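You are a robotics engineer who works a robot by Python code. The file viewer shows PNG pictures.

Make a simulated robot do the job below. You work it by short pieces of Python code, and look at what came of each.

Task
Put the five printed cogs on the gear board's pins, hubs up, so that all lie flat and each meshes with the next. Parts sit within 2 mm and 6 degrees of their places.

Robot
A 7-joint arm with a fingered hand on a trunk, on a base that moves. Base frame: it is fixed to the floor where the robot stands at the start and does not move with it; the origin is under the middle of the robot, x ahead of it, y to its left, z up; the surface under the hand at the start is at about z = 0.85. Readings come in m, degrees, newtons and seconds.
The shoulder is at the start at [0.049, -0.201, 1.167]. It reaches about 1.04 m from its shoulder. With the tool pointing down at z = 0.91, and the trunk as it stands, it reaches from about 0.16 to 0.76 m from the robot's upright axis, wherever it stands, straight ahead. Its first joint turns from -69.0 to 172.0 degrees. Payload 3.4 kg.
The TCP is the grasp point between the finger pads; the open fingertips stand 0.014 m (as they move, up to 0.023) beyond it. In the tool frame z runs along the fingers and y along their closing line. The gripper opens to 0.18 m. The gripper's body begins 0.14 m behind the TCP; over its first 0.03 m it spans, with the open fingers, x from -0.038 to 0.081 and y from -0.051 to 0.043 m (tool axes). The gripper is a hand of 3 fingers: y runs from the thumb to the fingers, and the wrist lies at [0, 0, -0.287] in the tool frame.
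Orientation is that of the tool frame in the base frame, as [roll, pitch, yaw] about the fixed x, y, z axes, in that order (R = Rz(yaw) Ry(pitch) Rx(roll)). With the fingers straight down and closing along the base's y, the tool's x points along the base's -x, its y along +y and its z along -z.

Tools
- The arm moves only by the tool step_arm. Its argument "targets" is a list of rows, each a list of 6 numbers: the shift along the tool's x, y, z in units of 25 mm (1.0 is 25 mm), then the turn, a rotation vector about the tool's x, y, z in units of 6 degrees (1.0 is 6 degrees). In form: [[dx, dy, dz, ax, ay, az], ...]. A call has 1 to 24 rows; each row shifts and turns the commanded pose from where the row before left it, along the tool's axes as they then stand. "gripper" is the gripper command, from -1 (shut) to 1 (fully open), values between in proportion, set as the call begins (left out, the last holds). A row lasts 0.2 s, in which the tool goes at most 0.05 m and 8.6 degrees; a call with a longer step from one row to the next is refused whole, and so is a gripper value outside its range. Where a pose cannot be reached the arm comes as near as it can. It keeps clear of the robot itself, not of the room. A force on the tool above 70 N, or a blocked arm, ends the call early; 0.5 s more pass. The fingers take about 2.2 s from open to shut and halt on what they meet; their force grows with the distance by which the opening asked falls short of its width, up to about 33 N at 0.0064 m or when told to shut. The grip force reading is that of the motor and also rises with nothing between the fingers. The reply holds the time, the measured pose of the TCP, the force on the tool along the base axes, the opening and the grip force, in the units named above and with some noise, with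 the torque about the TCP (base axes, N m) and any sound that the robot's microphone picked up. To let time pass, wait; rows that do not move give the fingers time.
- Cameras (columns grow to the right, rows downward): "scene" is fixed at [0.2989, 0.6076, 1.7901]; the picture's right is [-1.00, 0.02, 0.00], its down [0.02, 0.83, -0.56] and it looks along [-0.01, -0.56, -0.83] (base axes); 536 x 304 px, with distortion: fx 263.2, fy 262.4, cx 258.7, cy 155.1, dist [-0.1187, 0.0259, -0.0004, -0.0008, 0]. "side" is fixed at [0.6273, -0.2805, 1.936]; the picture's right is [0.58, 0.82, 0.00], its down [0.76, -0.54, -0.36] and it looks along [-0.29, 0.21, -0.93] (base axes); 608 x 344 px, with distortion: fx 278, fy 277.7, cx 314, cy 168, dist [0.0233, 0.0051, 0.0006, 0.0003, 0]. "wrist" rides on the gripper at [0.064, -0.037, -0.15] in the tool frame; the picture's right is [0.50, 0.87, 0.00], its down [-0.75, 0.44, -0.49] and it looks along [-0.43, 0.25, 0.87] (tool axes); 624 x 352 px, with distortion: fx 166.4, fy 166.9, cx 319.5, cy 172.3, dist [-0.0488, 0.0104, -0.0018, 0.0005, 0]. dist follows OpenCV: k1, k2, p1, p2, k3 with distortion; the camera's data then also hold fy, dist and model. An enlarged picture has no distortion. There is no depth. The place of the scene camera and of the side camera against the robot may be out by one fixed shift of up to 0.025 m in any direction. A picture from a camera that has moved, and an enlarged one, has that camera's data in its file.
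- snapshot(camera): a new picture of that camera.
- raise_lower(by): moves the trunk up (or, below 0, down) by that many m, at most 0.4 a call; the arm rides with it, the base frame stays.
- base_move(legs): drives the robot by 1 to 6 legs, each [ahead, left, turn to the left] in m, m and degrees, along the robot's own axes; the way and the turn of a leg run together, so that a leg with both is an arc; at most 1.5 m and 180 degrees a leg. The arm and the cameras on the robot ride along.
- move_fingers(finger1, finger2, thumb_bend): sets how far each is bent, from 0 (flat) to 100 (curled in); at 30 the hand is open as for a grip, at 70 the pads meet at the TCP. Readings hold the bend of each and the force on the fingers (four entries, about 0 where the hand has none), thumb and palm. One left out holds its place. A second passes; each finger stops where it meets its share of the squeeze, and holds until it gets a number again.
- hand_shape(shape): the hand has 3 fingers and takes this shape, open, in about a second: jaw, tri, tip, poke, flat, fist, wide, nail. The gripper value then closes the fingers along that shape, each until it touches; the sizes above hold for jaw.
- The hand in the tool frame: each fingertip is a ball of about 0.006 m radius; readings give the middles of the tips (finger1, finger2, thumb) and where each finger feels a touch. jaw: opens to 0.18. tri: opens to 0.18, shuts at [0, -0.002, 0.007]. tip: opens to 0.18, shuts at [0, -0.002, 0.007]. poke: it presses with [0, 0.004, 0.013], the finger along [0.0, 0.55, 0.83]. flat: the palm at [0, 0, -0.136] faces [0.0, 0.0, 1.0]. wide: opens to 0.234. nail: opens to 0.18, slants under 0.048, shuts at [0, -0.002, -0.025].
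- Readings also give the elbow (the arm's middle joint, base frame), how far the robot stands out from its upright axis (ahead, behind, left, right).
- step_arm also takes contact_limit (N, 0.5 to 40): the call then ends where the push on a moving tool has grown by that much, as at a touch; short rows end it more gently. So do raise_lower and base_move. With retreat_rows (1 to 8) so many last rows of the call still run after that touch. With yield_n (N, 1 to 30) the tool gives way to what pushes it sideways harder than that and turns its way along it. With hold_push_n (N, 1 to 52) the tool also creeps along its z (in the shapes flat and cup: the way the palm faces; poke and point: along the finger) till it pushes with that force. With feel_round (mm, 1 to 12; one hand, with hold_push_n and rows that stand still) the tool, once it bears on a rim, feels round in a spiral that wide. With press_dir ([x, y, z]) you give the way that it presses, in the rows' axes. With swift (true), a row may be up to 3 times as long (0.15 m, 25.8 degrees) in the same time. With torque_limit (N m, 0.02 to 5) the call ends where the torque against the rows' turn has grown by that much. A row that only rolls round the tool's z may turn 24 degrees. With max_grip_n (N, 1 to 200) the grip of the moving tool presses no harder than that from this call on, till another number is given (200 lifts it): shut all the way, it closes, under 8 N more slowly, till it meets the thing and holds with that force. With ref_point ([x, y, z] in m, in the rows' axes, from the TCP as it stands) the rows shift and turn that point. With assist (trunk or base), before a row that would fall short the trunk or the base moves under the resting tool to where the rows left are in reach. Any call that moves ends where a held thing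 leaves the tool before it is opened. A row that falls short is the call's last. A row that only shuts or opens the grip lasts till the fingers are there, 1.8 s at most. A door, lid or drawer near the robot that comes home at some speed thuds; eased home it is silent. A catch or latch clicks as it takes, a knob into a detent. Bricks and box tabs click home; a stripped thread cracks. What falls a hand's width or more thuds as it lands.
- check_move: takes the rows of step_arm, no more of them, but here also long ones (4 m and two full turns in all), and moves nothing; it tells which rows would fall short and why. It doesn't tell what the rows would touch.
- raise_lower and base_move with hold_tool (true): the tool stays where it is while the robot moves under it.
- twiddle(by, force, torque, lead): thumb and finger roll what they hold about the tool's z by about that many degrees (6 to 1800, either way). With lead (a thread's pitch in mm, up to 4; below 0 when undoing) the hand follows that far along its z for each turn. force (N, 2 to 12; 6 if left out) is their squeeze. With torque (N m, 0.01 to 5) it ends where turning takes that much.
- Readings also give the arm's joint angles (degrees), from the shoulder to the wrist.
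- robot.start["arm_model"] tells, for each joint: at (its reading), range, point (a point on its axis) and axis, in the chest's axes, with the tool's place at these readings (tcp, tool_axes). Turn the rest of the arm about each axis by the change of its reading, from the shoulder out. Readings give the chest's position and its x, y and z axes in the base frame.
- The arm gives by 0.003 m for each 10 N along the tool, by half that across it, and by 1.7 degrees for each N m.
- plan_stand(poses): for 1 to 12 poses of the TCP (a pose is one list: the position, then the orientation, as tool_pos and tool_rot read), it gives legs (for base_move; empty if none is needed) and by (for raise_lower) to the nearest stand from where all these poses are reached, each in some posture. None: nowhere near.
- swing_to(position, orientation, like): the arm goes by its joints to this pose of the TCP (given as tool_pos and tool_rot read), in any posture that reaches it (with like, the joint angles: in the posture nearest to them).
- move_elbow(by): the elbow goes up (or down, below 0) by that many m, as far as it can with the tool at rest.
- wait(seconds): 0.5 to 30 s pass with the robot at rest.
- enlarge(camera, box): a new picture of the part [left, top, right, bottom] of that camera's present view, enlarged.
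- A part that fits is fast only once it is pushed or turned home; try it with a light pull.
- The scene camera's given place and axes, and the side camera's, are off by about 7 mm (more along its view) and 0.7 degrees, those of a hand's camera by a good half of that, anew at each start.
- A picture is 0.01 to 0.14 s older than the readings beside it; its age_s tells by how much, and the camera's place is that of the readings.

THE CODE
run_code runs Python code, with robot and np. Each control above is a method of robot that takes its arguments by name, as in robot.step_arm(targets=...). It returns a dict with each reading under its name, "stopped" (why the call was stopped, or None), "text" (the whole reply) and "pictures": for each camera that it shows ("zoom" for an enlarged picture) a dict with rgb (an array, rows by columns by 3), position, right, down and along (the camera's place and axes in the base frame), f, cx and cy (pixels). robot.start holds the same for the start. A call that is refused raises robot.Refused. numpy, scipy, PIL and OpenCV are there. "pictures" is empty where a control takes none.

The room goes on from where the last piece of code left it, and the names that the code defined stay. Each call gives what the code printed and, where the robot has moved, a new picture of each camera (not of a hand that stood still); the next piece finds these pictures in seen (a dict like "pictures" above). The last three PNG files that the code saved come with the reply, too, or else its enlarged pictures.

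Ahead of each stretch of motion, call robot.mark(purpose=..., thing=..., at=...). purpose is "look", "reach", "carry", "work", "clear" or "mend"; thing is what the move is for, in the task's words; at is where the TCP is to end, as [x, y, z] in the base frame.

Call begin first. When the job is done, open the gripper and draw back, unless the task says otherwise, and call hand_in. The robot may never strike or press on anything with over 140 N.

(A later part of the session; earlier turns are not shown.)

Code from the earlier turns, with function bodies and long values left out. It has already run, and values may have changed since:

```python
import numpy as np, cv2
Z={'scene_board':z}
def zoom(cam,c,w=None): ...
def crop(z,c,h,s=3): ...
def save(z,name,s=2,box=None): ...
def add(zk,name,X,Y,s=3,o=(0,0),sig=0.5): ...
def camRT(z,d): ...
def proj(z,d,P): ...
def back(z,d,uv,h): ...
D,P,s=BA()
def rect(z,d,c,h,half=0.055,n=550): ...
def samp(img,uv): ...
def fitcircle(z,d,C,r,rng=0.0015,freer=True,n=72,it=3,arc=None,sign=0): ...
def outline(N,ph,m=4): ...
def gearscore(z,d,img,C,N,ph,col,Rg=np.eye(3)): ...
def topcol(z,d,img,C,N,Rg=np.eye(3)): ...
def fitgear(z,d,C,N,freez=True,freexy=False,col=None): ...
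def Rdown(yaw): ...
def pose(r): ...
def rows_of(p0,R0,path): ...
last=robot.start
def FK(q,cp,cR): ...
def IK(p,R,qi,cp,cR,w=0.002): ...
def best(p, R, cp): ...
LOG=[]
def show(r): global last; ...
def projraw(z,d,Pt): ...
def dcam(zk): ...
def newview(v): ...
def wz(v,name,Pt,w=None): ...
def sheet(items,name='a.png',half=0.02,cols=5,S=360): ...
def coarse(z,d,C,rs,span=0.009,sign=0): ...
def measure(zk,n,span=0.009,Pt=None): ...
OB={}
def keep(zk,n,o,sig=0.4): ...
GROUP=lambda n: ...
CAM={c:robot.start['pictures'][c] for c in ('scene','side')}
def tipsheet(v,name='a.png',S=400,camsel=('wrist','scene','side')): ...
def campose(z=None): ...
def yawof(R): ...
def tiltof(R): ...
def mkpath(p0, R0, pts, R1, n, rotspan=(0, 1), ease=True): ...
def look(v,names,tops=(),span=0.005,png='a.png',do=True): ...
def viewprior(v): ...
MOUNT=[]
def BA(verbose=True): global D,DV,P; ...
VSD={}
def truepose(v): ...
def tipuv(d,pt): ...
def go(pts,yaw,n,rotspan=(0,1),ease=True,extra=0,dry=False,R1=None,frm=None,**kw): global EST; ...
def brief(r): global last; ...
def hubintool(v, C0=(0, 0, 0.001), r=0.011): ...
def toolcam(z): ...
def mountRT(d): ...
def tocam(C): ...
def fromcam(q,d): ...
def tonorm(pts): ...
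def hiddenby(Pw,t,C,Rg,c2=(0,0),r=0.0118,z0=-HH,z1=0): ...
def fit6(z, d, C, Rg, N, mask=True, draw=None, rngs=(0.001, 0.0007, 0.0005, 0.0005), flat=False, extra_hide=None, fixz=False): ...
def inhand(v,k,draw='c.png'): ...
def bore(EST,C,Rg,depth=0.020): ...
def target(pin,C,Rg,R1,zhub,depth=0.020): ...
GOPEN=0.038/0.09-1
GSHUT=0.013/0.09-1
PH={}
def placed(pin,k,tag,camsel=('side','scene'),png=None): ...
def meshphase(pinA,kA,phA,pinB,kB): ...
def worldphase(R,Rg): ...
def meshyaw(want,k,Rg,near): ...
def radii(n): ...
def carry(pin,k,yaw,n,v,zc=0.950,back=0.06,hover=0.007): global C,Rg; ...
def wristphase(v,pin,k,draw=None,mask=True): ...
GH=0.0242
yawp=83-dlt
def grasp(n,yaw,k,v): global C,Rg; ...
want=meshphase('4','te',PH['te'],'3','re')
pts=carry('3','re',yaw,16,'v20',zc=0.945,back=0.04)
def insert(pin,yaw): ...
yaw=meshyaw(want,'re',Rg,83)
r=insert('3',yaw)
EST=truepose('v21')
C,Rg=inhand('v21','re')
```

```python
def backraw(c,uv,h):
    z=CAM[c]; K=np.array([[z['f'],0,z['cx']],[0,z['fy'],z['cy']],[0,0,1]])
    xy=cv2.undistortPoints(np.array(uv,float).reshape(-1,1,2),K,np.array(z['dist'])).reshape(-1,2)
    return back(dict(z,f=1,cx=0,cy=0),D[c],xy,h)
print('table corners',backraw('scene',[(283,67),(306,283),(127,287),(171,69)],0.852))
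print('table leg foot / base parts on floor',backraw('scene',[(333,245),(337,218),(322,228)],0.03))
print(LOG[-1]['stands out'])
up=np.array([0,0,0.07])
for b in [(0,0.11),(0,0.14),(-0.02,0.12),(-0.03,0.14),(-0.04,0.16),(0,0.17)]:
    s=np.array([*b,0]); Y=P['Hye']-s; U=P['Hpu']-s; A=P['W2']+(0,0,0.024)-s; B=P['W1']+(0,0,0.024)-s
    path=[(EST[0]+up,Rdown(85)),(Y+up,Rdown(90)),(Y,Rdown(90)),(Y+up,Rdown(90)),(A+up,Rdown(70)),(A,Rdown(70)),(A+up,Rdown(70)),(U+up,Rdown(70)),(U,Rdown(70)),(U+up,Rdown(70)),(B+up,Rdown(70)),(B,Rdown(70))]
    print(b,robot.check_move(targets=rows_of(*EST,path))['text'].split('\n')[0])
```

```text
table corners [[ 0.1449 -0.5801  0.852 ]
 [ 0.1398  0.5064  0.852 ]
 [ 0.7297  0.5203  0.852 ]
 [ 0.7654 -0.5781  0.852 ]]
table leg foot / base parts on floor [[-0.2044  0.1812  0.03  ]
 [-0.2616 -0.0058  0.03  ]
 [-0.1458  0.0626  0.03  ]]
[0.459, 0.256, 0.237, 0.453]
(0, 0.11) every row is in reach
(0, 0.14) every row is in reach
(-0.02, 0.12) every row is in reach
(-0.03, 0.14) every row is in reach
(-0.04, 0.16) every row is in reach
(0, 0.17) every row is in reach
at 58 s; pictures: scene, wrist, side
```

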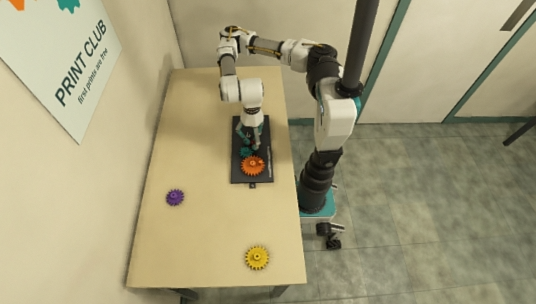

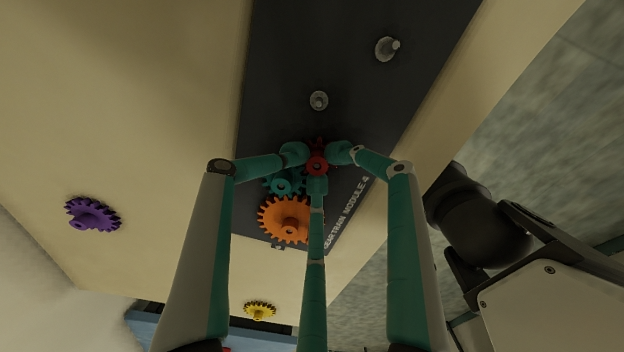

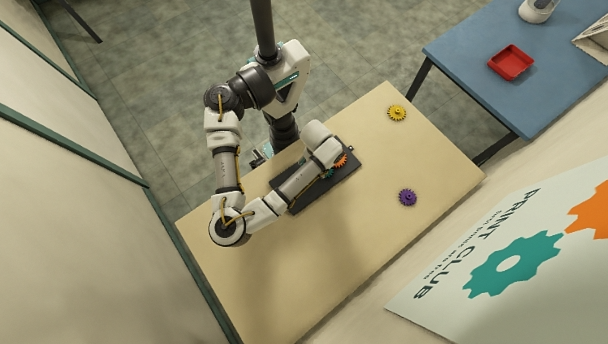

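```python
def release(thing):
    global EST
    robot.mark(purpose='clear',thing=thing,at=[float(v) for v in EST[0]+(0,0,0.05)])
    brief(robot.step_arm(targets=[[0,0,-0.03,0,0,0],[0.]*6],gripper=GOPEN)); EST=(EST[0]+(0,0,0.00075),EST[1])
release('red cog')
p=EST[0]
r=go([p+(0,0,0.035),p+(0,0.0,0.055),p+(0,0.012,0.062)],82,6)
robot.mark(purpose='reach',thing='yellow cog',at=[float(v) for v in P['Hye']])
r=robot.base_move(legs=[[-0.02,0.14,0]]); show(r)
```

```text
time_s: 59.5 | tool_pos: [0.3127, -0.0394, 0.8881] | tool_rot: [-179.7, 0.1, -98.8] | wrist_force: [-0.1, -0.1, -0.5] | torque: [0.03, 0.02, 0.04] | opening: 0.0369 | grasp_force: 0.1 | bend: [62.0, 62.0, 62.0] | finger forces: [0.0, 0.0, 0.0, 0.0, 0.1, 0.1] | fingertips: [[0.0208, 0.0122, 0.0067], [-0.0221, 0.0132, 0.0071], [0.0, -0.0259, 0.0076]] | joint angles: [90.9, 32.7, -83.9, 130.4, -91.0, 95.6, 106.4]
time_s: 61.1 | tool_pos: [0.3128, -0.0275, 0.949] | tool_rot: [-179.7, 0.1, -98.3] | wrist_force: [0.5, 0.2, -0.5] | torque: [0.02, 0.02, 0.01] | opening: 0.0363 | grasp_force: 0.0 | bend: [62.0, 61.0, 62.0] | finger forces: [0.0, 0.0, 0.1, 0.1, 0.0, 0.0] | fingertips: [[0.0208, 0.0122, 0.0067], [-0.0225, 0.0125, 0.008], [0.0, -0.0259, 0.0076]] | joint angles: [96.6, 29.9, -79.4, 128.2, -82.5, 98.3, 107.3]
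mean reading [313.1  -27.44 949.18] yaw 81.76 tilt [0.28 0.07] err mm [ 0.64 -0.4  -1.33]
time_s: 63.0
tool_pos: [0.2931, 0.1118, 0.9488]
tool_rot: [-179.8, 0.0, -98.1]
wrist_force: [-0.2, 0.4, -0.5]
torque: [-0.01, -0.02, -0.02]
opening: 0.0363
grasp_force: 0.0
shape: jaw
bend: [62.0, 61.0, 62.0]
finger forces: [0.1, 0.1, 0.0, 0.0, 0.0, 0.0]
fingertips: [[0.0208, 0.0122, 0.0067], [-0.0225, 0.0125, 0.008], [0.0, -0.0259, 0.0076]]
joint angles: [96.6, 29.8, -79.4, 128.1, -82.5, 98.3, 106.8]
elbow: [0.3791, -0.2288, 1.1803]
trunk travel left (down, up): [-0.278, 0.265]
robot x, y, heading: [-0.0186, 0.1378, -0.1]
stands out: [0.469, 0.267, 0.26, 0.438]
chest position: [0.0108, 0.1365, 1.1717]
chest axes: [[0.9953, -0.0016, -0.0964], [0.0019, 1.0, 0.0026], [0.0964, -0.0028, 0.9953]]
at 63 s; pictures: scene, wrist, side
```

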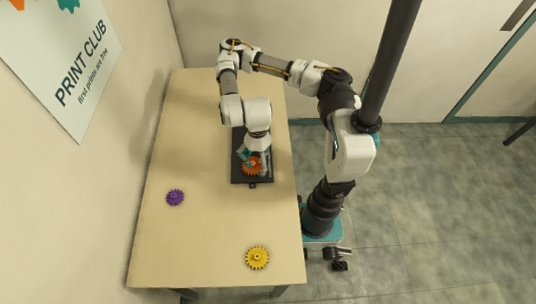

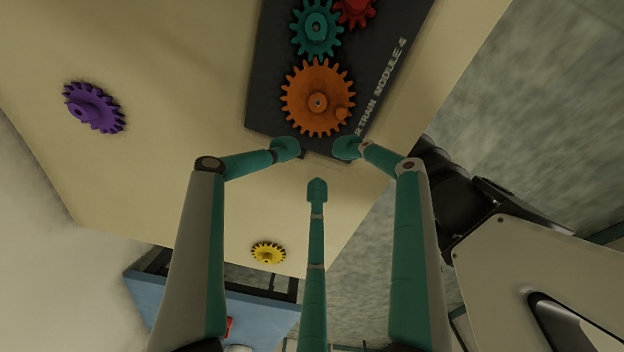

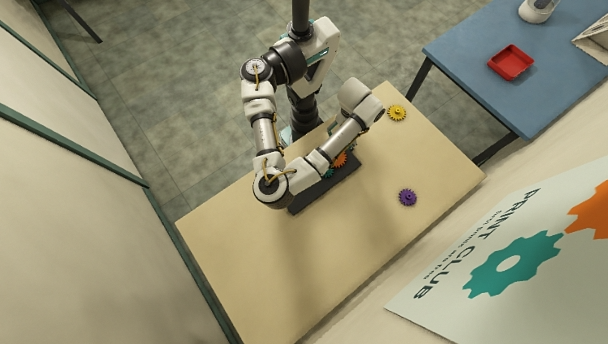

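```python
VSD['v22']=0.003
MOUNT[1]=lambda D_,P_:np.array([(P_['G4'][2]-P_['W4'][2]-GH)/0.0002])
P['G3']=P['W3']+(0,0,GH); P['G5']=P['W5']+(0,0,GH)
look('v22',['G4','G5','Hpu','Hye'],span=0.008)
BA(False); EST=truepose('v22'); print(EST[0]*1e3,(campose()[0]+pose(last)[0])*500,yawof(EST[1]),tiltof(EST[1]))
h=P['Hye']; p=EST[0]; yawp=62
pts=[p+(0,0.04,0.002),h+(0,-0.05,0.075),h+(0,0,0.055),h+(0,0,0.024)]
go(pts,yawp,13,dry=True)
r=go(pts,yawp,13,rotspan=(0,0.85),extra=1)
```

```text
v22 cam in tool [ 0.064  -0.0376 -0.1507] [-0.4249  0.249   0.8703]
G4 [([0.21, -0.34], 11.07, 0.02), ([0.23, -0.36], 4.4, 0.02)] 
G5 [([0.32, -0.24], 11.11, 0.05), ([0.14, -0.63], 3.98, 0.05)] 
Hpu [([0.53, 0.32], 10.96, 0.05), ([0.55, 0.32], 4.36, 0.04)] 
Hye [([-0.18, 0.76], 10.95, 0.11), ([-0.22, 0.75], 4.28, 0.08)] 
cost 29.7 483 wrist [ 4.25 -2.72 -1.88 -3.97 -7.8  -1.38] in tool [ 4.98  2.04 -0.3 ]
outliers []
[293.1176 111.9345 949.0098] [293.1633 111.7    949.1381] 81.9513666183999 [ 0.0789 -0.107 ]
max step mm 30.087996363401125 deg 1.8138074678473068
every row is in reach
fingertips at the last pose, as now bent (base frame): [[0.278, 0.407, 0.893], [0.297, 0.445, 0.892], [0.321, 0.408, 0.892]]
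time_s: 66.1 | tool_pos: [0.2975, 0.4193, 0.9003] | tool_rot: [179.9, 0.2, -117.9] | wrist_force: [0.5, 0.6, 0.9] | torque: [0.02, 0.0, 0.02] | opening: 0.0363 | grasp_force: 0.0 | bend: [62.0, 61.0, 62.0] | finger forces: [0.0, 0.0, 0.0, 0.0, 0.0, 0.0] | fingertips: [[0.0208, 0.0122, 0.0067], [-0.0225, 0.0125, 0.008], [0.0, -0.0259, 0.0076]] | joint angles: [96.8, -16.2, -88.4, 83.8, -89.1, 91.3, 127.7]
mean reading [297.82 418.78 900.05] yaw 62.19 tilt [0.25 0.16] err mm [-0.78 -1.89 -0.47]
at 66 s; pictures: scene, wrist, side, a.png
```

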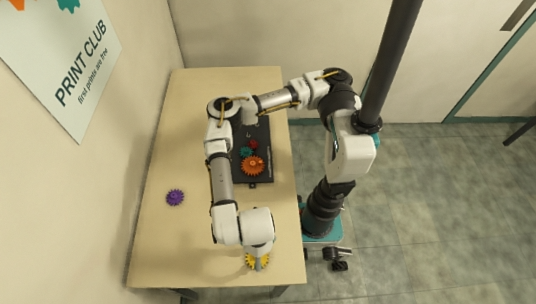

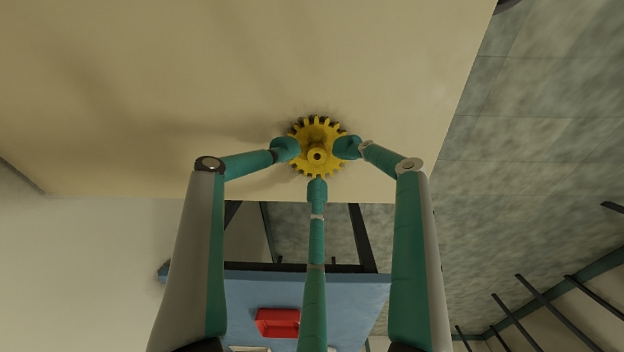

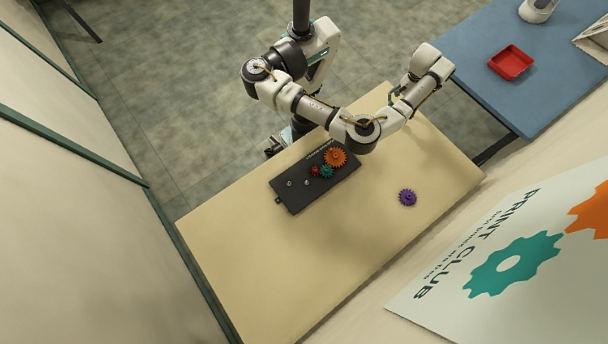

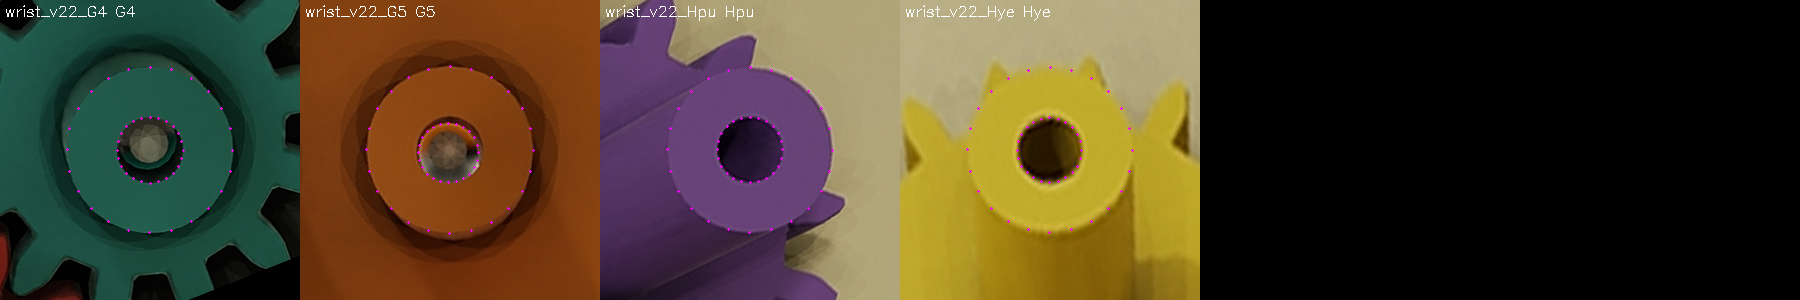

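```python
def keep(zk,n,o,sig=0.4):
    C_=o[0][0] if n[0]=='G' else np.mean([c for c,r,e in o],0)
    OB[(zk,n)]=(proj(Z[zk],dcam(zk),C_),sig)
keep('wrist_v22_G5','G5',measure('wrist_v22_G5','G5',0.001))
PH['re']=np.mean(placed('3','re','c')); print(placed('4','te','c'),placed('5','or','c',camsel=('side',)))
look('v23',['Hye'])
BA(False); EST=truepose('v23'); print(EST[0]*1e3,P['Hye']*1e3,hubintool('v23',(0,0,0.024)))
grasp('Hye',yawp,'ye','v24')
save(Z['side_c_G3'],'b.png',2)
```

```text
re side phase 33.19 33.3 score 0.62 offset [-0.13 -0.14 -0.  ]
re scene phase 33.65 33.48 score 0.4 offset [ 0.28 -0.91  0.  ]
te side phase 11.92 12.01 score 0.93 offset [-0.4  -0.14 -0.  ]
te scene phase 12.17 12.06 score 0.91 offset [ 0.08 -1.05 -0.  ]
or side phase 0.73 0.7 score 0.97 offset [ 0.08 -0.04 -0.  ]
[np.float64(12.009390960494422), np.float64(12.063605349136362)] [np.float64(0.6950805573554573)]
v23 cam in tool [ 0.0648 -0.0375 -0.1496] [-0.427   0.2431  0.871 ]
Hye [([-0.31, -1.27], 10.97, 0.02), ([-0.3, -1.27], 4.35, 0.02)] 
cost 30.0 491 wrist [ 4.23 -2.7  -1.86 -3.95 -7.62 -1.74] in tool [ 4.94  2.03 -0.29]
outliers []
[298.2346 419.1172 900.2018] [298.3453 420.4755 876.5355] (array([-0.0013,  0.0006,  0.0241]), np.float64(0.0043778957377372425), np.float64(0.03948761036574609), np.float64(0.030936132997583417))
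time_s: 67.9 | tool_pos: [0.2978, 0.4208, 0.8767] | tool_rot: [179.9, 0.1, -117.9] | wrist_force: [0.1, 0.5, 0.5] | torque: [0.0, 0.02, 0.0] | opening: 0.0363 | grasp_force: 0.1 | bend: [62.0, 61.0, 62.0] | finger forces: [0.0, 0.1, 0.1, 0.0, 0.0, 0.1] | fingertips: [[0.0208, 0.0122, 0.0067], [-0.0225, 0.0125, 0.008], [0.0, -0.0259, 0.0076]] | joint angles: [95.0, -16.6, -90.4, 83.2, -90.6, 89.6, 127.4]
mean reading [298.18 422.   876.26] yaw 62.22 tilt [0.12 0.1 ] err mm [-0.49  1.35  0.32]
time_s: 69.2 | tool_pos: [0.2978, 0.4208, 0.8766] | tool_rot: [179.9, 0.1, -117.9] | wrist_force: [-0.7, 0.6, 0.3] | mean force: [-0.33, -0.28, -0.09] | torque: [0.01, 0.0, 0.0] | opening: 0.0186 | grasp_force: 5.6 | bend: [66.0, 67.0, 66.0] | finger forces: [5.6, 4.8, 0.1, 0.0, 5.1, 0.0] | fingertips: [[0.0129, 0.0082, 0.0071], [-0.0111, 0.0072, 0.0077], [0.0006, -0.0137, 0.0066]] | touch: [[0.01, 0.0052, 0.0072], [-0.0086, 0.0067, 0.0076], [0.0015, -0.0107, 0.007]] | joint angles: [95.0, -16.6, -90.4, 83.2, -90.6, 89.6, 127.4]
v24 cam in tool [ 0.0616 -0.0361 -0.1492] [-0.4265  0.2446  0.8708]
in hand v24 hub top [ 0.72  0.78 -0.18] tilt [-0.03  0.66] phase 8.89 res 0.22 248
at 69 s; pictures: scene, wrist, side, a.png, c.png, b.png
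```

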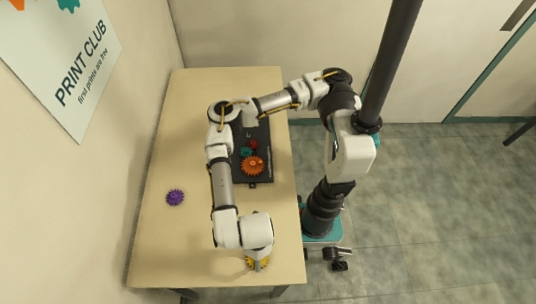

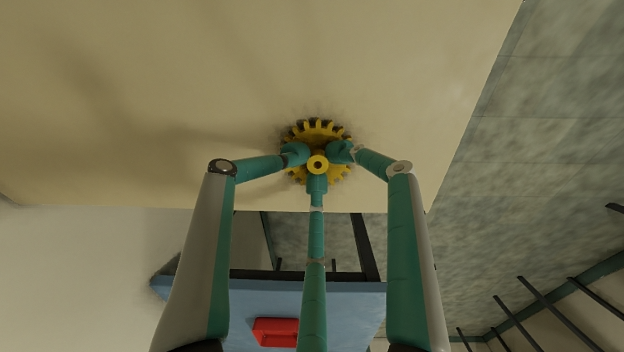

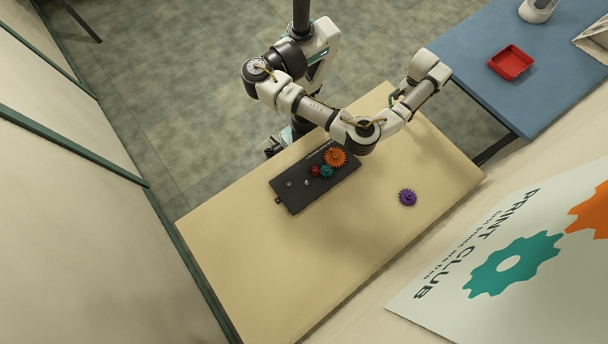

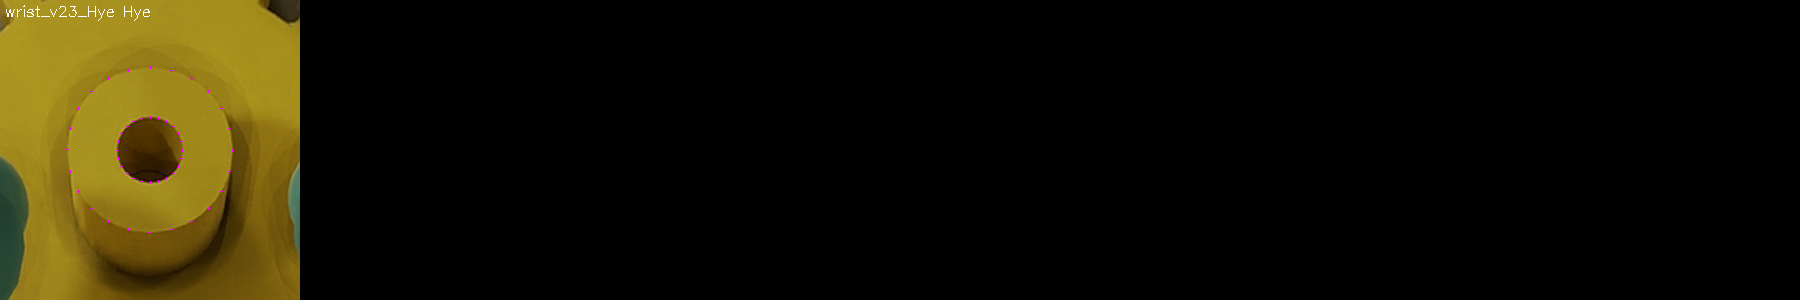

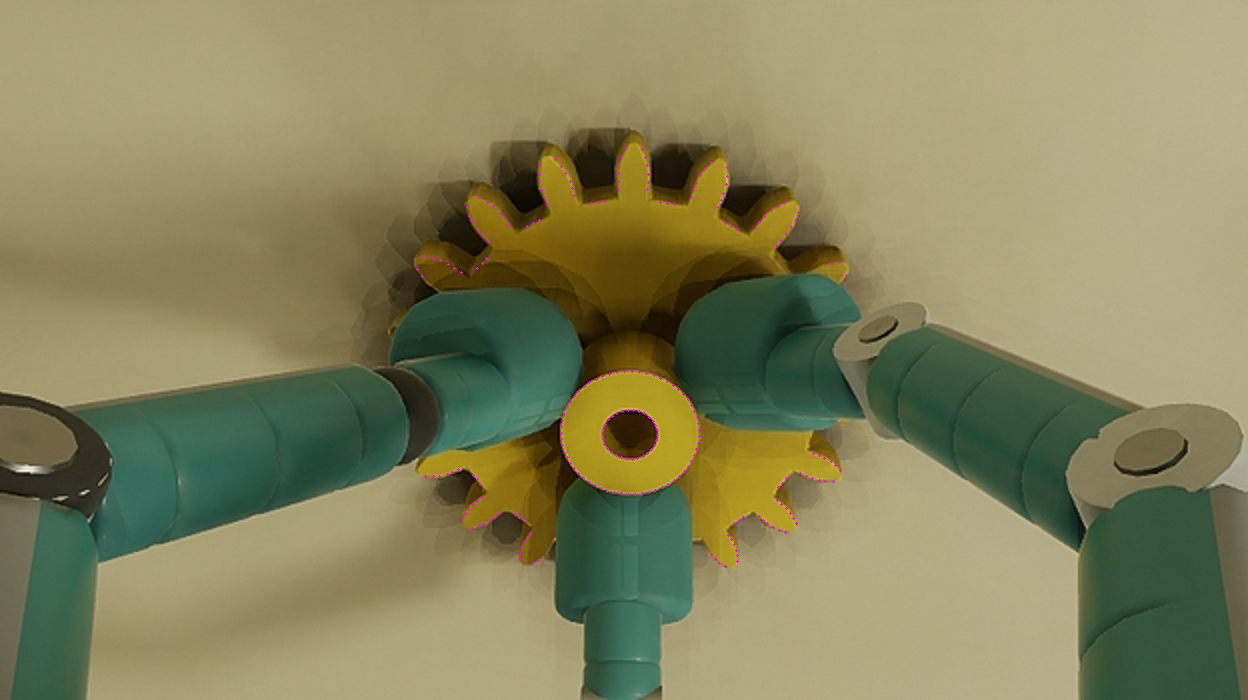

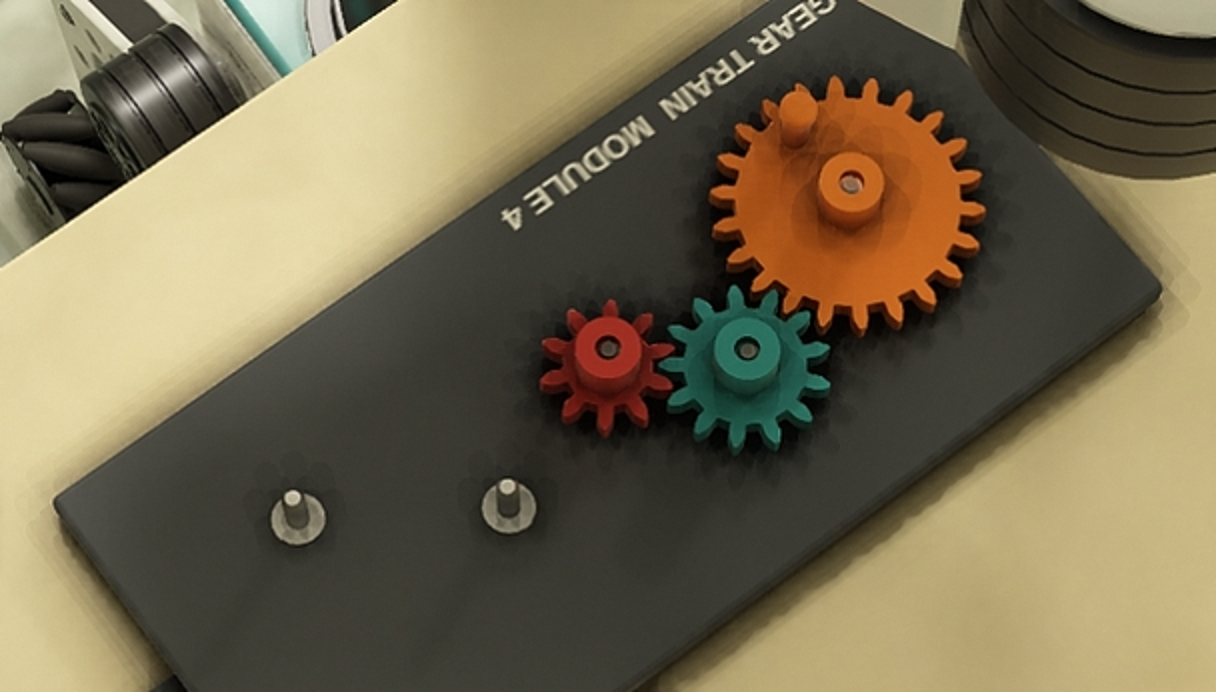

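```python
want=meshphase('3','re',PH['re'],'2','ye'); yaw=meshyaw(want,'ye',Rg,42); print(yaw)
robot.mark(purpose='carry',thing='yellow cog',at=[float(v) for v in P['W2']+(0,0,GH-0.001)])
C0=C
r=go([EST[0]+(0,0,0.018)],yawp,3)
newview('v25'); C,Rg=inhand('v25','ye')
if not r['stopped'] and np.linalg.norm(C-C0)<0.001 and np.abs(Rg[:2,2]).max()<0.035:
    yaw=meshyaw(want,'ye',Rg,yaw)
    pts=carry('2','ye',yaw,23,'v26',zc=0.953,back=0.05)
    r=go(pts,yaw,23,rotspan=(0.1,0.85),extra=1)
    if not r['stopped']:
        look('v26',['G3','G4','G5','W1','Hpu'],tops='1')
        BA(False); EST=truepose('v26'); C,Rg=inhand('v26','ye')
        print(EST[0]*1e3,yawof(EST[1]),tiltof(EST[1]),'bore - pin',(bore(EST,C,Rg)-P['T2'])*1e3,meshyaw(want,'ye',Rg,yaw))
```

```text
44.37678779004564
time_s: 70.2 | tool_pos: [0.2981, 0.4208, 0.8945] | tool_rot: [179.9, 0.1, -117.9] | wrist_force: [0.3, -0.6, -0.6] | torque: [-0.02, 0.01, 0.01] | opening: 0.0183 | grasp_force: 6.1 | bend: [66.0, 67.0, 66.0] | finger forces: [6.0, 5.0, 0.0, 0.1, 5.1, 0.1] | fingertips: [[0.0129, 0.0082, 0.0071], [-0.0111, 0.0072, 0.0077], [0.0006, -0.0137, 0.0066]] | touch: [[0.0096, 0.0061, 0.0072], [-0.0079, 0.0061, 0.0064], [0.001, -0.0105, 0.0075]] | joint angles: [96.4, -16.5, -88.9, 83.3, -89.3, 90.8, 127.4]
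mean reading [298.67 421.22 894.35] yaw 62.17 tilt [0.14 0.15] err mm [0.01 0.58 0.41]
v25 cam in tool [ 0.063  -0.0373 -0.1497] [-0.4276  0.2445  0.8702]
in hand v25 hub top [ 1.02  0.68 -0.33] tilt [0.33 0.47] phase 7.95 res 0.25 248
max step mm 26.496945465783444 deg 1.1782577826134
every row is in reach
fingertips at the last pose, as now bent (base frame): [[0.317, -0.096, 0.913], [0.336, -0.08, 0.913], [0.341, -0.103, 0.913]]
time_s: 75.8 | tool_pos: [0.3327, -0.0949, 0.9196] | tool_rot: [-179.7, -0.1, -136.5] | wrist_force: [0.3, 0.4, -0.1] | torque: [0.01, 0.01, 0.03] | opening: 0.0177 | grasp_force: 6.0 | bend: [66.0, 67.0, 66.0] | finger forces: [5.5, 4.3, 0.0, 0.0, 3.9, 0.1] | fingertips: [[0.0129, 0.0082, 0.0071], [-0.0111, 0.0072, 0.0077], [0.0006, -0.0137, 0.0066]] | touch: [[0.0101, 0.007, 0.0071], [-0.0086, 0.0062, 0.0074], [0.0007, -0.01, 0.0071]] | joint angles: [90.7, 69.4, -77.6, 131.0, -86.5, 97.5, 108.0]
mean reading [332.88 -94.67 919.46] yaw 43.5 tilt [ 0.13 -0.26] err mm [ 0.62 -1.02  0.69]
v26 cam in tool [ 0.0635 -0.037  -0.1497] [-0.4266  0.2465  0.8702]
G3 [([-0.15, -0.01], 11.06, 0.04), ([-0.15, 0.05], 4.36, 0.04)] 
G4 [([-0.13, 0.67], 11.04, 0.04), ([-0.11, 0.71], 4.36, 0.04)] 
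G5 [([-0.24, 0.68], 11.0, 0.05), ([-0.21, 0.69], 4.37, 0.05)] 
W1 [([-0.3, -0.42], 8.96, 0.03)] 
Hpu [([-0.13, 0.21], 10.96, 0.13), ([-0.03, 0.27], 4.32, 0.11)] 
cost 33.2 512 wrist [ 4.23 -2.7  -1.87 -4.03 -7.51 -1.71] in tool [ 4.95  2.03 -0.3 ]
outliers []
in hand v26 hub top [ 0.76  0.41 -0.16] tilt [ 0.07 -0.39] phase 7.65 res 0.17 248
[333.263  -94.0997 918.4974] 43.462667127825604 [ 0.196  -0.2248] bore - pin [ 1.2245 -0.3606 10.6746] 43.13771191276503
at 76 s; pictures: scene, wrist, side, a.png, c.png
```

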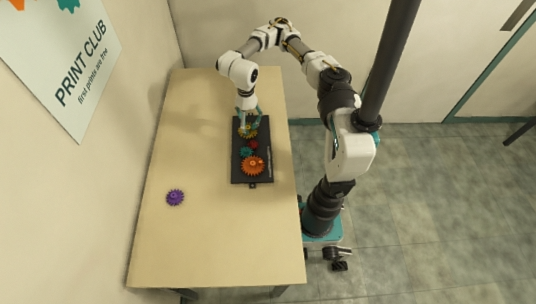

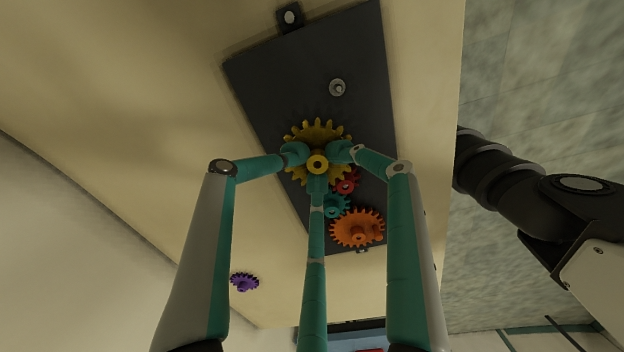

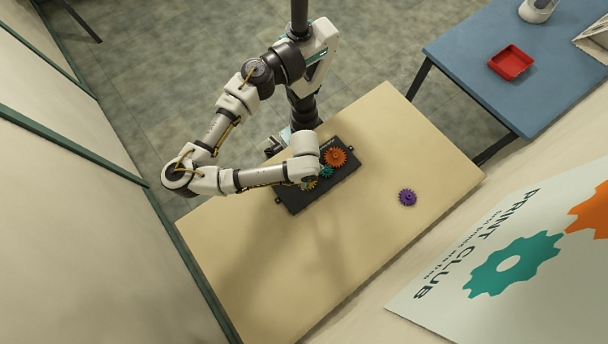

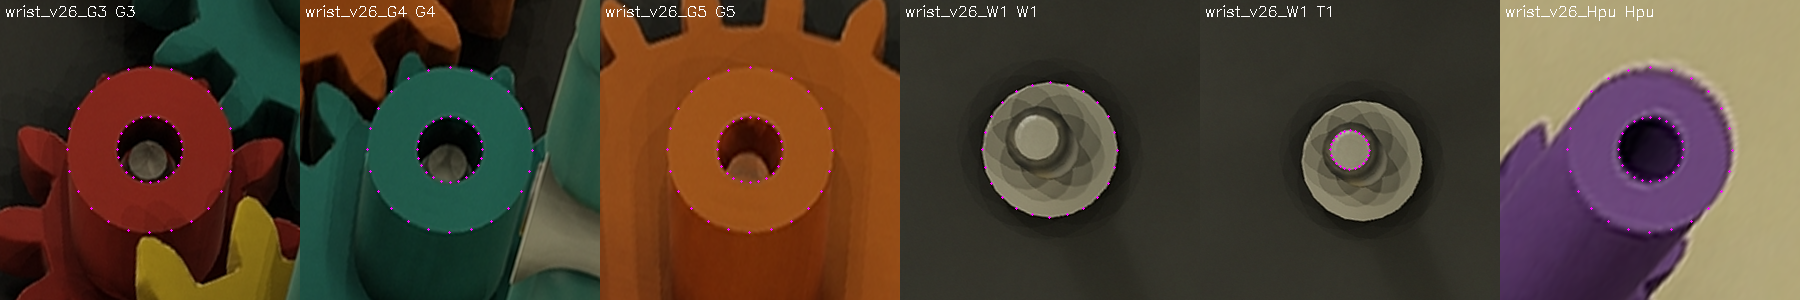

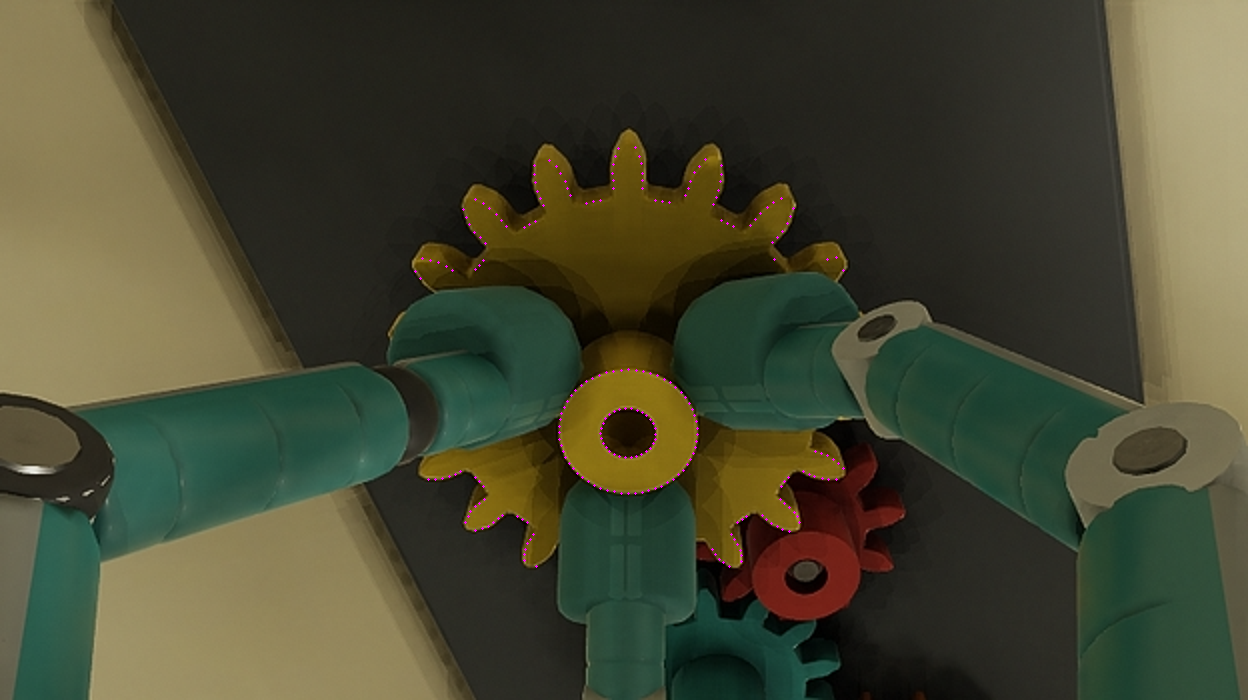

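```python
yaw=meshyaw(want,'ye',Rg,yaw)
r=insert('2',yaw)
look('v27',['G3','G5','W1','Hpu'],tops='1')
BA(False); EST=truepose('v27'); C,Rg=inhand('v27','ye'); print(EST[0]*1e3,'hub top over washer',(bore(EST,C,Rg,0)-P['W2'])*1e3,worldphase(EST[1],Rg)%(360/19),want)
```

```text
time_s: 78.3 | tool_pos: [0.3315, -0.092, 0.8893] | tool_rot: [179.7, -0.1, -136.9] | wrist_force: [2.3, -0.3, 1.2] | torque: [-0.01, -0.07, 0.03] | opening: 0.0184 | grasp_force: 5.8 | bend: [66.0, 67.0, 66.0] | finger forces: [5.9, 4.5, 0.0, 0.0, 5.8, 0.0] | fingertips: [[0.0138, 0.007, 0.0061], [-0.0111, 0.0072, 0.0077], [-0.0003, -0.0143, 0.007]] | touch: [[0.0086, 0.0051, 0.0054], [-0.0083, 0.0059, 0.0075], [0.0013, -0.0109, 0.0074]] | joint angles: [87.3, 70.0, -79.2, 131.5, -90.0, 94.4, 108.1]
v27 cam in tool [ 0.0649 -0.0371 -0.1505] [-0.4278  0.2456  0.8699]
G3 [([0.2, 1.07], 11.06, 0.03), ([0.2, 1.1], 4.35, 0.04)] 
G5 [([0.29, 1.84], 11.06, 0.06), ([0.31, 1.87], 4.35, 0.06)] 
W1 [([0.15, 0.22], 8.96, 0.02)] 
Hpu [([1.39, 1.8], 11.04, 0.14), ([1.49, 1.91], 4.32, 0.14)] 
cost 34.8 528 wrist [ 4.22 -2.72 -1.88 -4.05 -7.55 -1.69] in tool [ 4.96  2.01 -0.29]
outliers []
in hand v27 hub top [ 0.24 -0.29 -0.24] tilt [-0.25  0.39] phase 8.57 res 0.2 248
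[331.0581 -92.6777 889.0294] hub top over washer [-0.1518  0.8946 23.6323] 6.075774870918522 7.070657395919056
at 78 s; pictures: scene, wrist, side, a.png, c.png
```

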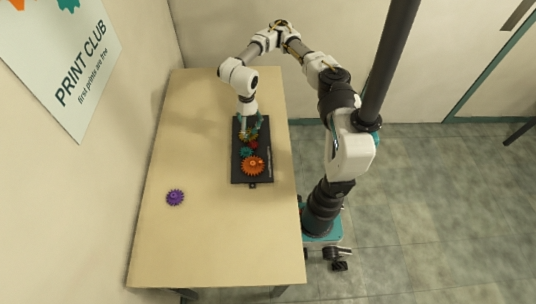

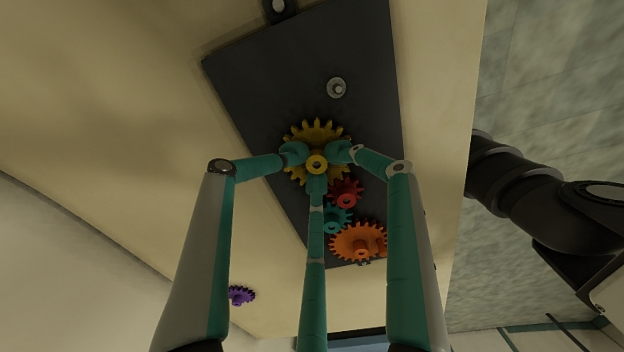

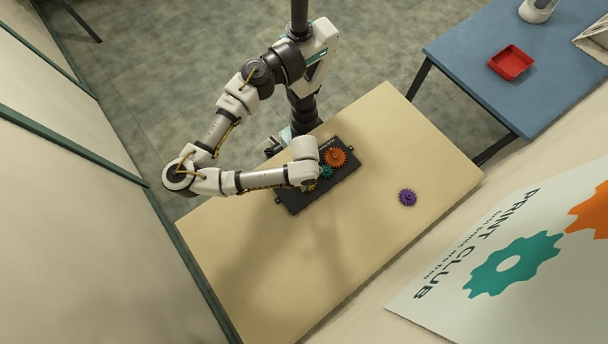

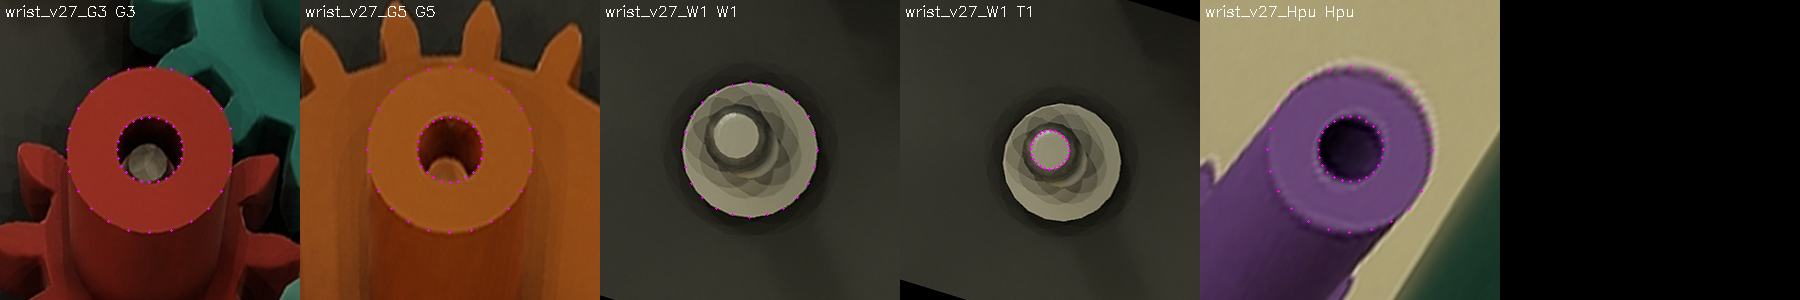

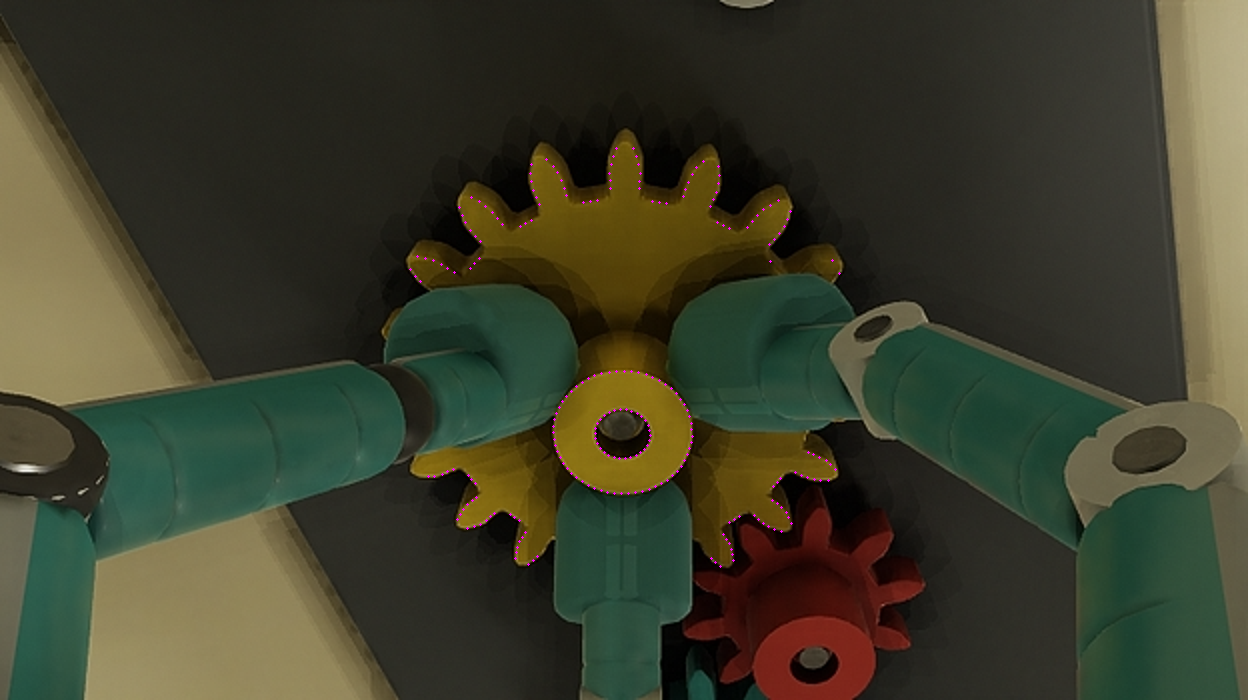

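```python
want=meshphase('2','ye',6.1,'1','pu'); dlt=(want-6.62+11.25)%22.5-11.25; yawp=70-dlt; print(want,dlt,yawp)
release('yellow cog')
h=P['Hpu']; p=EST[0]
robot.mark(purpose='reach',thing='purple cog',at=[float(v) for v in h])
pts=[p+(0,0,0.032),p+(0.006,0.004,0.060),h+(-0.04,-0.04,0.072),h+(0,0,0.052),h+(0,0,0.024)]
path=go(pts,yawp,17,dry=True); print(np.array([q for q,_ in path])[:5]-p)
r=go(pts,yawp,17,rotspan=(0.12,0.85),extra=1)
```

```text
5.455395166877217 -1.1646048331227838 71.16460483312278
time_s: 79.6 | tool_pos: [0.3297, -0.0934, 0.8896] | tool_rot: [179.7, -0.2, -136.9] | wrist_force: [-1.4, -1.1, 0.6] | torque: [-0.02, 0.01, 0.02] | opening: 0.0388 | grasp_force: 0.1 | bend: [62.0, 62.0, 61.0] | finger forces: [0.0, 0.0, 0.0, 0.0, 0.0, 0.0] | fingertips: [[0.0202, 0.0122, 0.0072], [-0.0219, 0.013, 0.0078], [0.0002, -0.0257, 0.0073]] | joint angles: [87.3, 70.1, -79.1, 131.6, -89.8, 94.4, 108.0]
max step mm 30.239292816599722 deg 1.8736353713896752
every row is in reach
fingertips at the last pose, as now bent (base frame): [[0.594, 0.178, 0.894], [0.606, 0.219, 0.894], [0.636, 0.186, 0.894]]
[[0.0002 0.0001 0.0101]
 [0.0033 0.003  0.0296]
 [0.0204 0.02   0.0465]
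 [0.0412 0.0411 0.0524]
 [0.0623 0.0626 0.0552]]
time_s: 83.8 | tool_pos: [0.6097, 0.1961, 0.9017] | tool_rot: [-180.0, 0.1, -109.0] | wrist_force: [0.0, 0.7, -0.1] | torque: [-0.01, -0.03, 0.0] | opening: 0.0392 | grasp_force: 0.0 | bend: [62.0, 62.0, 61.0] | finger forces: [0.0, 0.1, 0.0, 0.0, 0.0, 0.0] | fingertips: [[0.0202, 0.0122, 0.0072], [-0.0219, 0.013, 0.0078], [0.0002, -0.0257, 0.0073]] | joint angles: [93.8, 10.4, -83.5, 62.3, -94.4, 94.7, 70.4]
mean reading [610.01 195.68 901.41] yaw 71.17 tilt [-0.14 -0.01] err mm [-1.92  1.1   0.84]
at 84 s; pictures: scene, wrist, side
```

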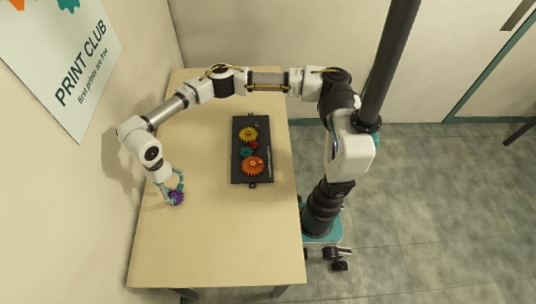

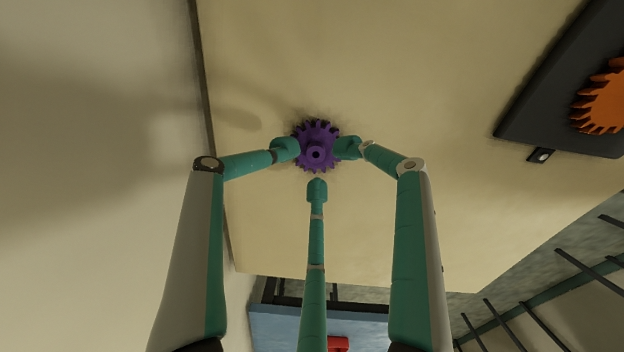

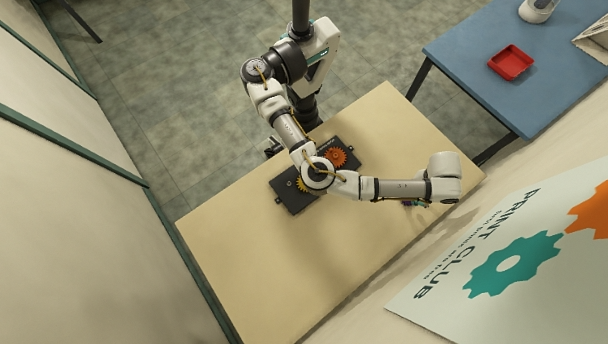

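```python
PH['ye']=np.mean(placed('2','ye','d',camsel=('scene',)))
look('v28',['Hpu'])
BA(False); EST=truepose('v28'); print(EST[0]*1e3,P['Hpu']*1e3,hubintool('v28',(0,0,0.024)))
grasp('Hpu',yawp,'pu','v29')
```

```text
ye scene phase 3.91 3.85 score 0.96 offset [-0.32 -0.64 -0.  ]
v28 cam in tool [ 0.0642 -0.0384 -0.1495] [-0.4233  0.2493  0.871 ]
Hpu [([-0.04, 0.58], 10.97, 0.03), ([-0.04, 0.59], 4.35, 0.02)] 
cost 35.4 536 wrist [ 4.2  -2.72 -1.88 -4.04 -7.44 -1.97] in tool [ 4.95  1.99 -0.29]
outliers []
[610.2574 194.8952 901.0466] [611.8783 194.7711 876.5662] (array([-0.0007, -0.0014,  0.0253]), np.float64(0.004368927869189062), np.float64(0.03727361095676423), np.float64(0.023851754981375553))
time_s: 85.4 | tool_pos: [0.613, 0.1943, 0.876] | tool_rot: [-180.0, 0.1, -109.0] | wrist_force: [-0.2, 0.1, -0.8] | torque: [-0.02, -0.02, 0.0] | opening: 0.0392 | grasp_force: 0.0 | bend: [62.0, 62.0, 61.0] | finger forces: [0.1, 0.1, 0.1, 0.1, 0.1, 0.1] | fingertips: [[0.0202, 0.0122, 0.0072], [-0.0219, 0.013, 0.0078], [0.0002, -0.0257, 0.0073]] | joint angles: [92.0, 10.3, -84.3, 61.7, -95.5, 92.8, 69.9]
mean reading [612.84 194.8  875.75] yaw 71.12 tilt [ 0.02 -0.08] err mm [ 0.68 -0.19 -0.22]
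time_s: 86.3 | tool_pos: [0.6129, 0.1944, 0.8757] | tool_rot: [-180.0, 0.1, -109.0] | wrist_force: [-0.6, -0.3, 0.4] | mean force: [-0.14, 0.04, -0.02] | torque: [-0.01, 0.0, 0.01] | opening: 0.022 | grasp_force: 5.9 | bend: [66.0, 67.0, 65.0] | finger forces: [4.3, 4.3, 0.1, 0.0, 4.3, 0.1] | fingertips: [[0.0131, 0.0086, 0.006], [-0.0127, 0.0069, 0.0061], [0.0003, -0.0147, 0.0057]] | touch: [[0.01, 0.0048, 0.0056], [-0.0097, 0.004, 0.0058], [-0.0001, -0.0108, 0.0066]] | joint angles: [92.0, 10.3, -84.3, 61.8, -95.5, 92.8, 69.9]
v29 cam in tool [ 0.0627 -0.0364 -0.1498] [-0.4235  0.2464  0.8717]
in hand v29 hub top [ 0.41 -0.44 -0.58] tilt [-0.08  0.43] phase 19.59 res 0.21 196
at 86 s; pictures: scene, wrist, side, a.png, c.png
```

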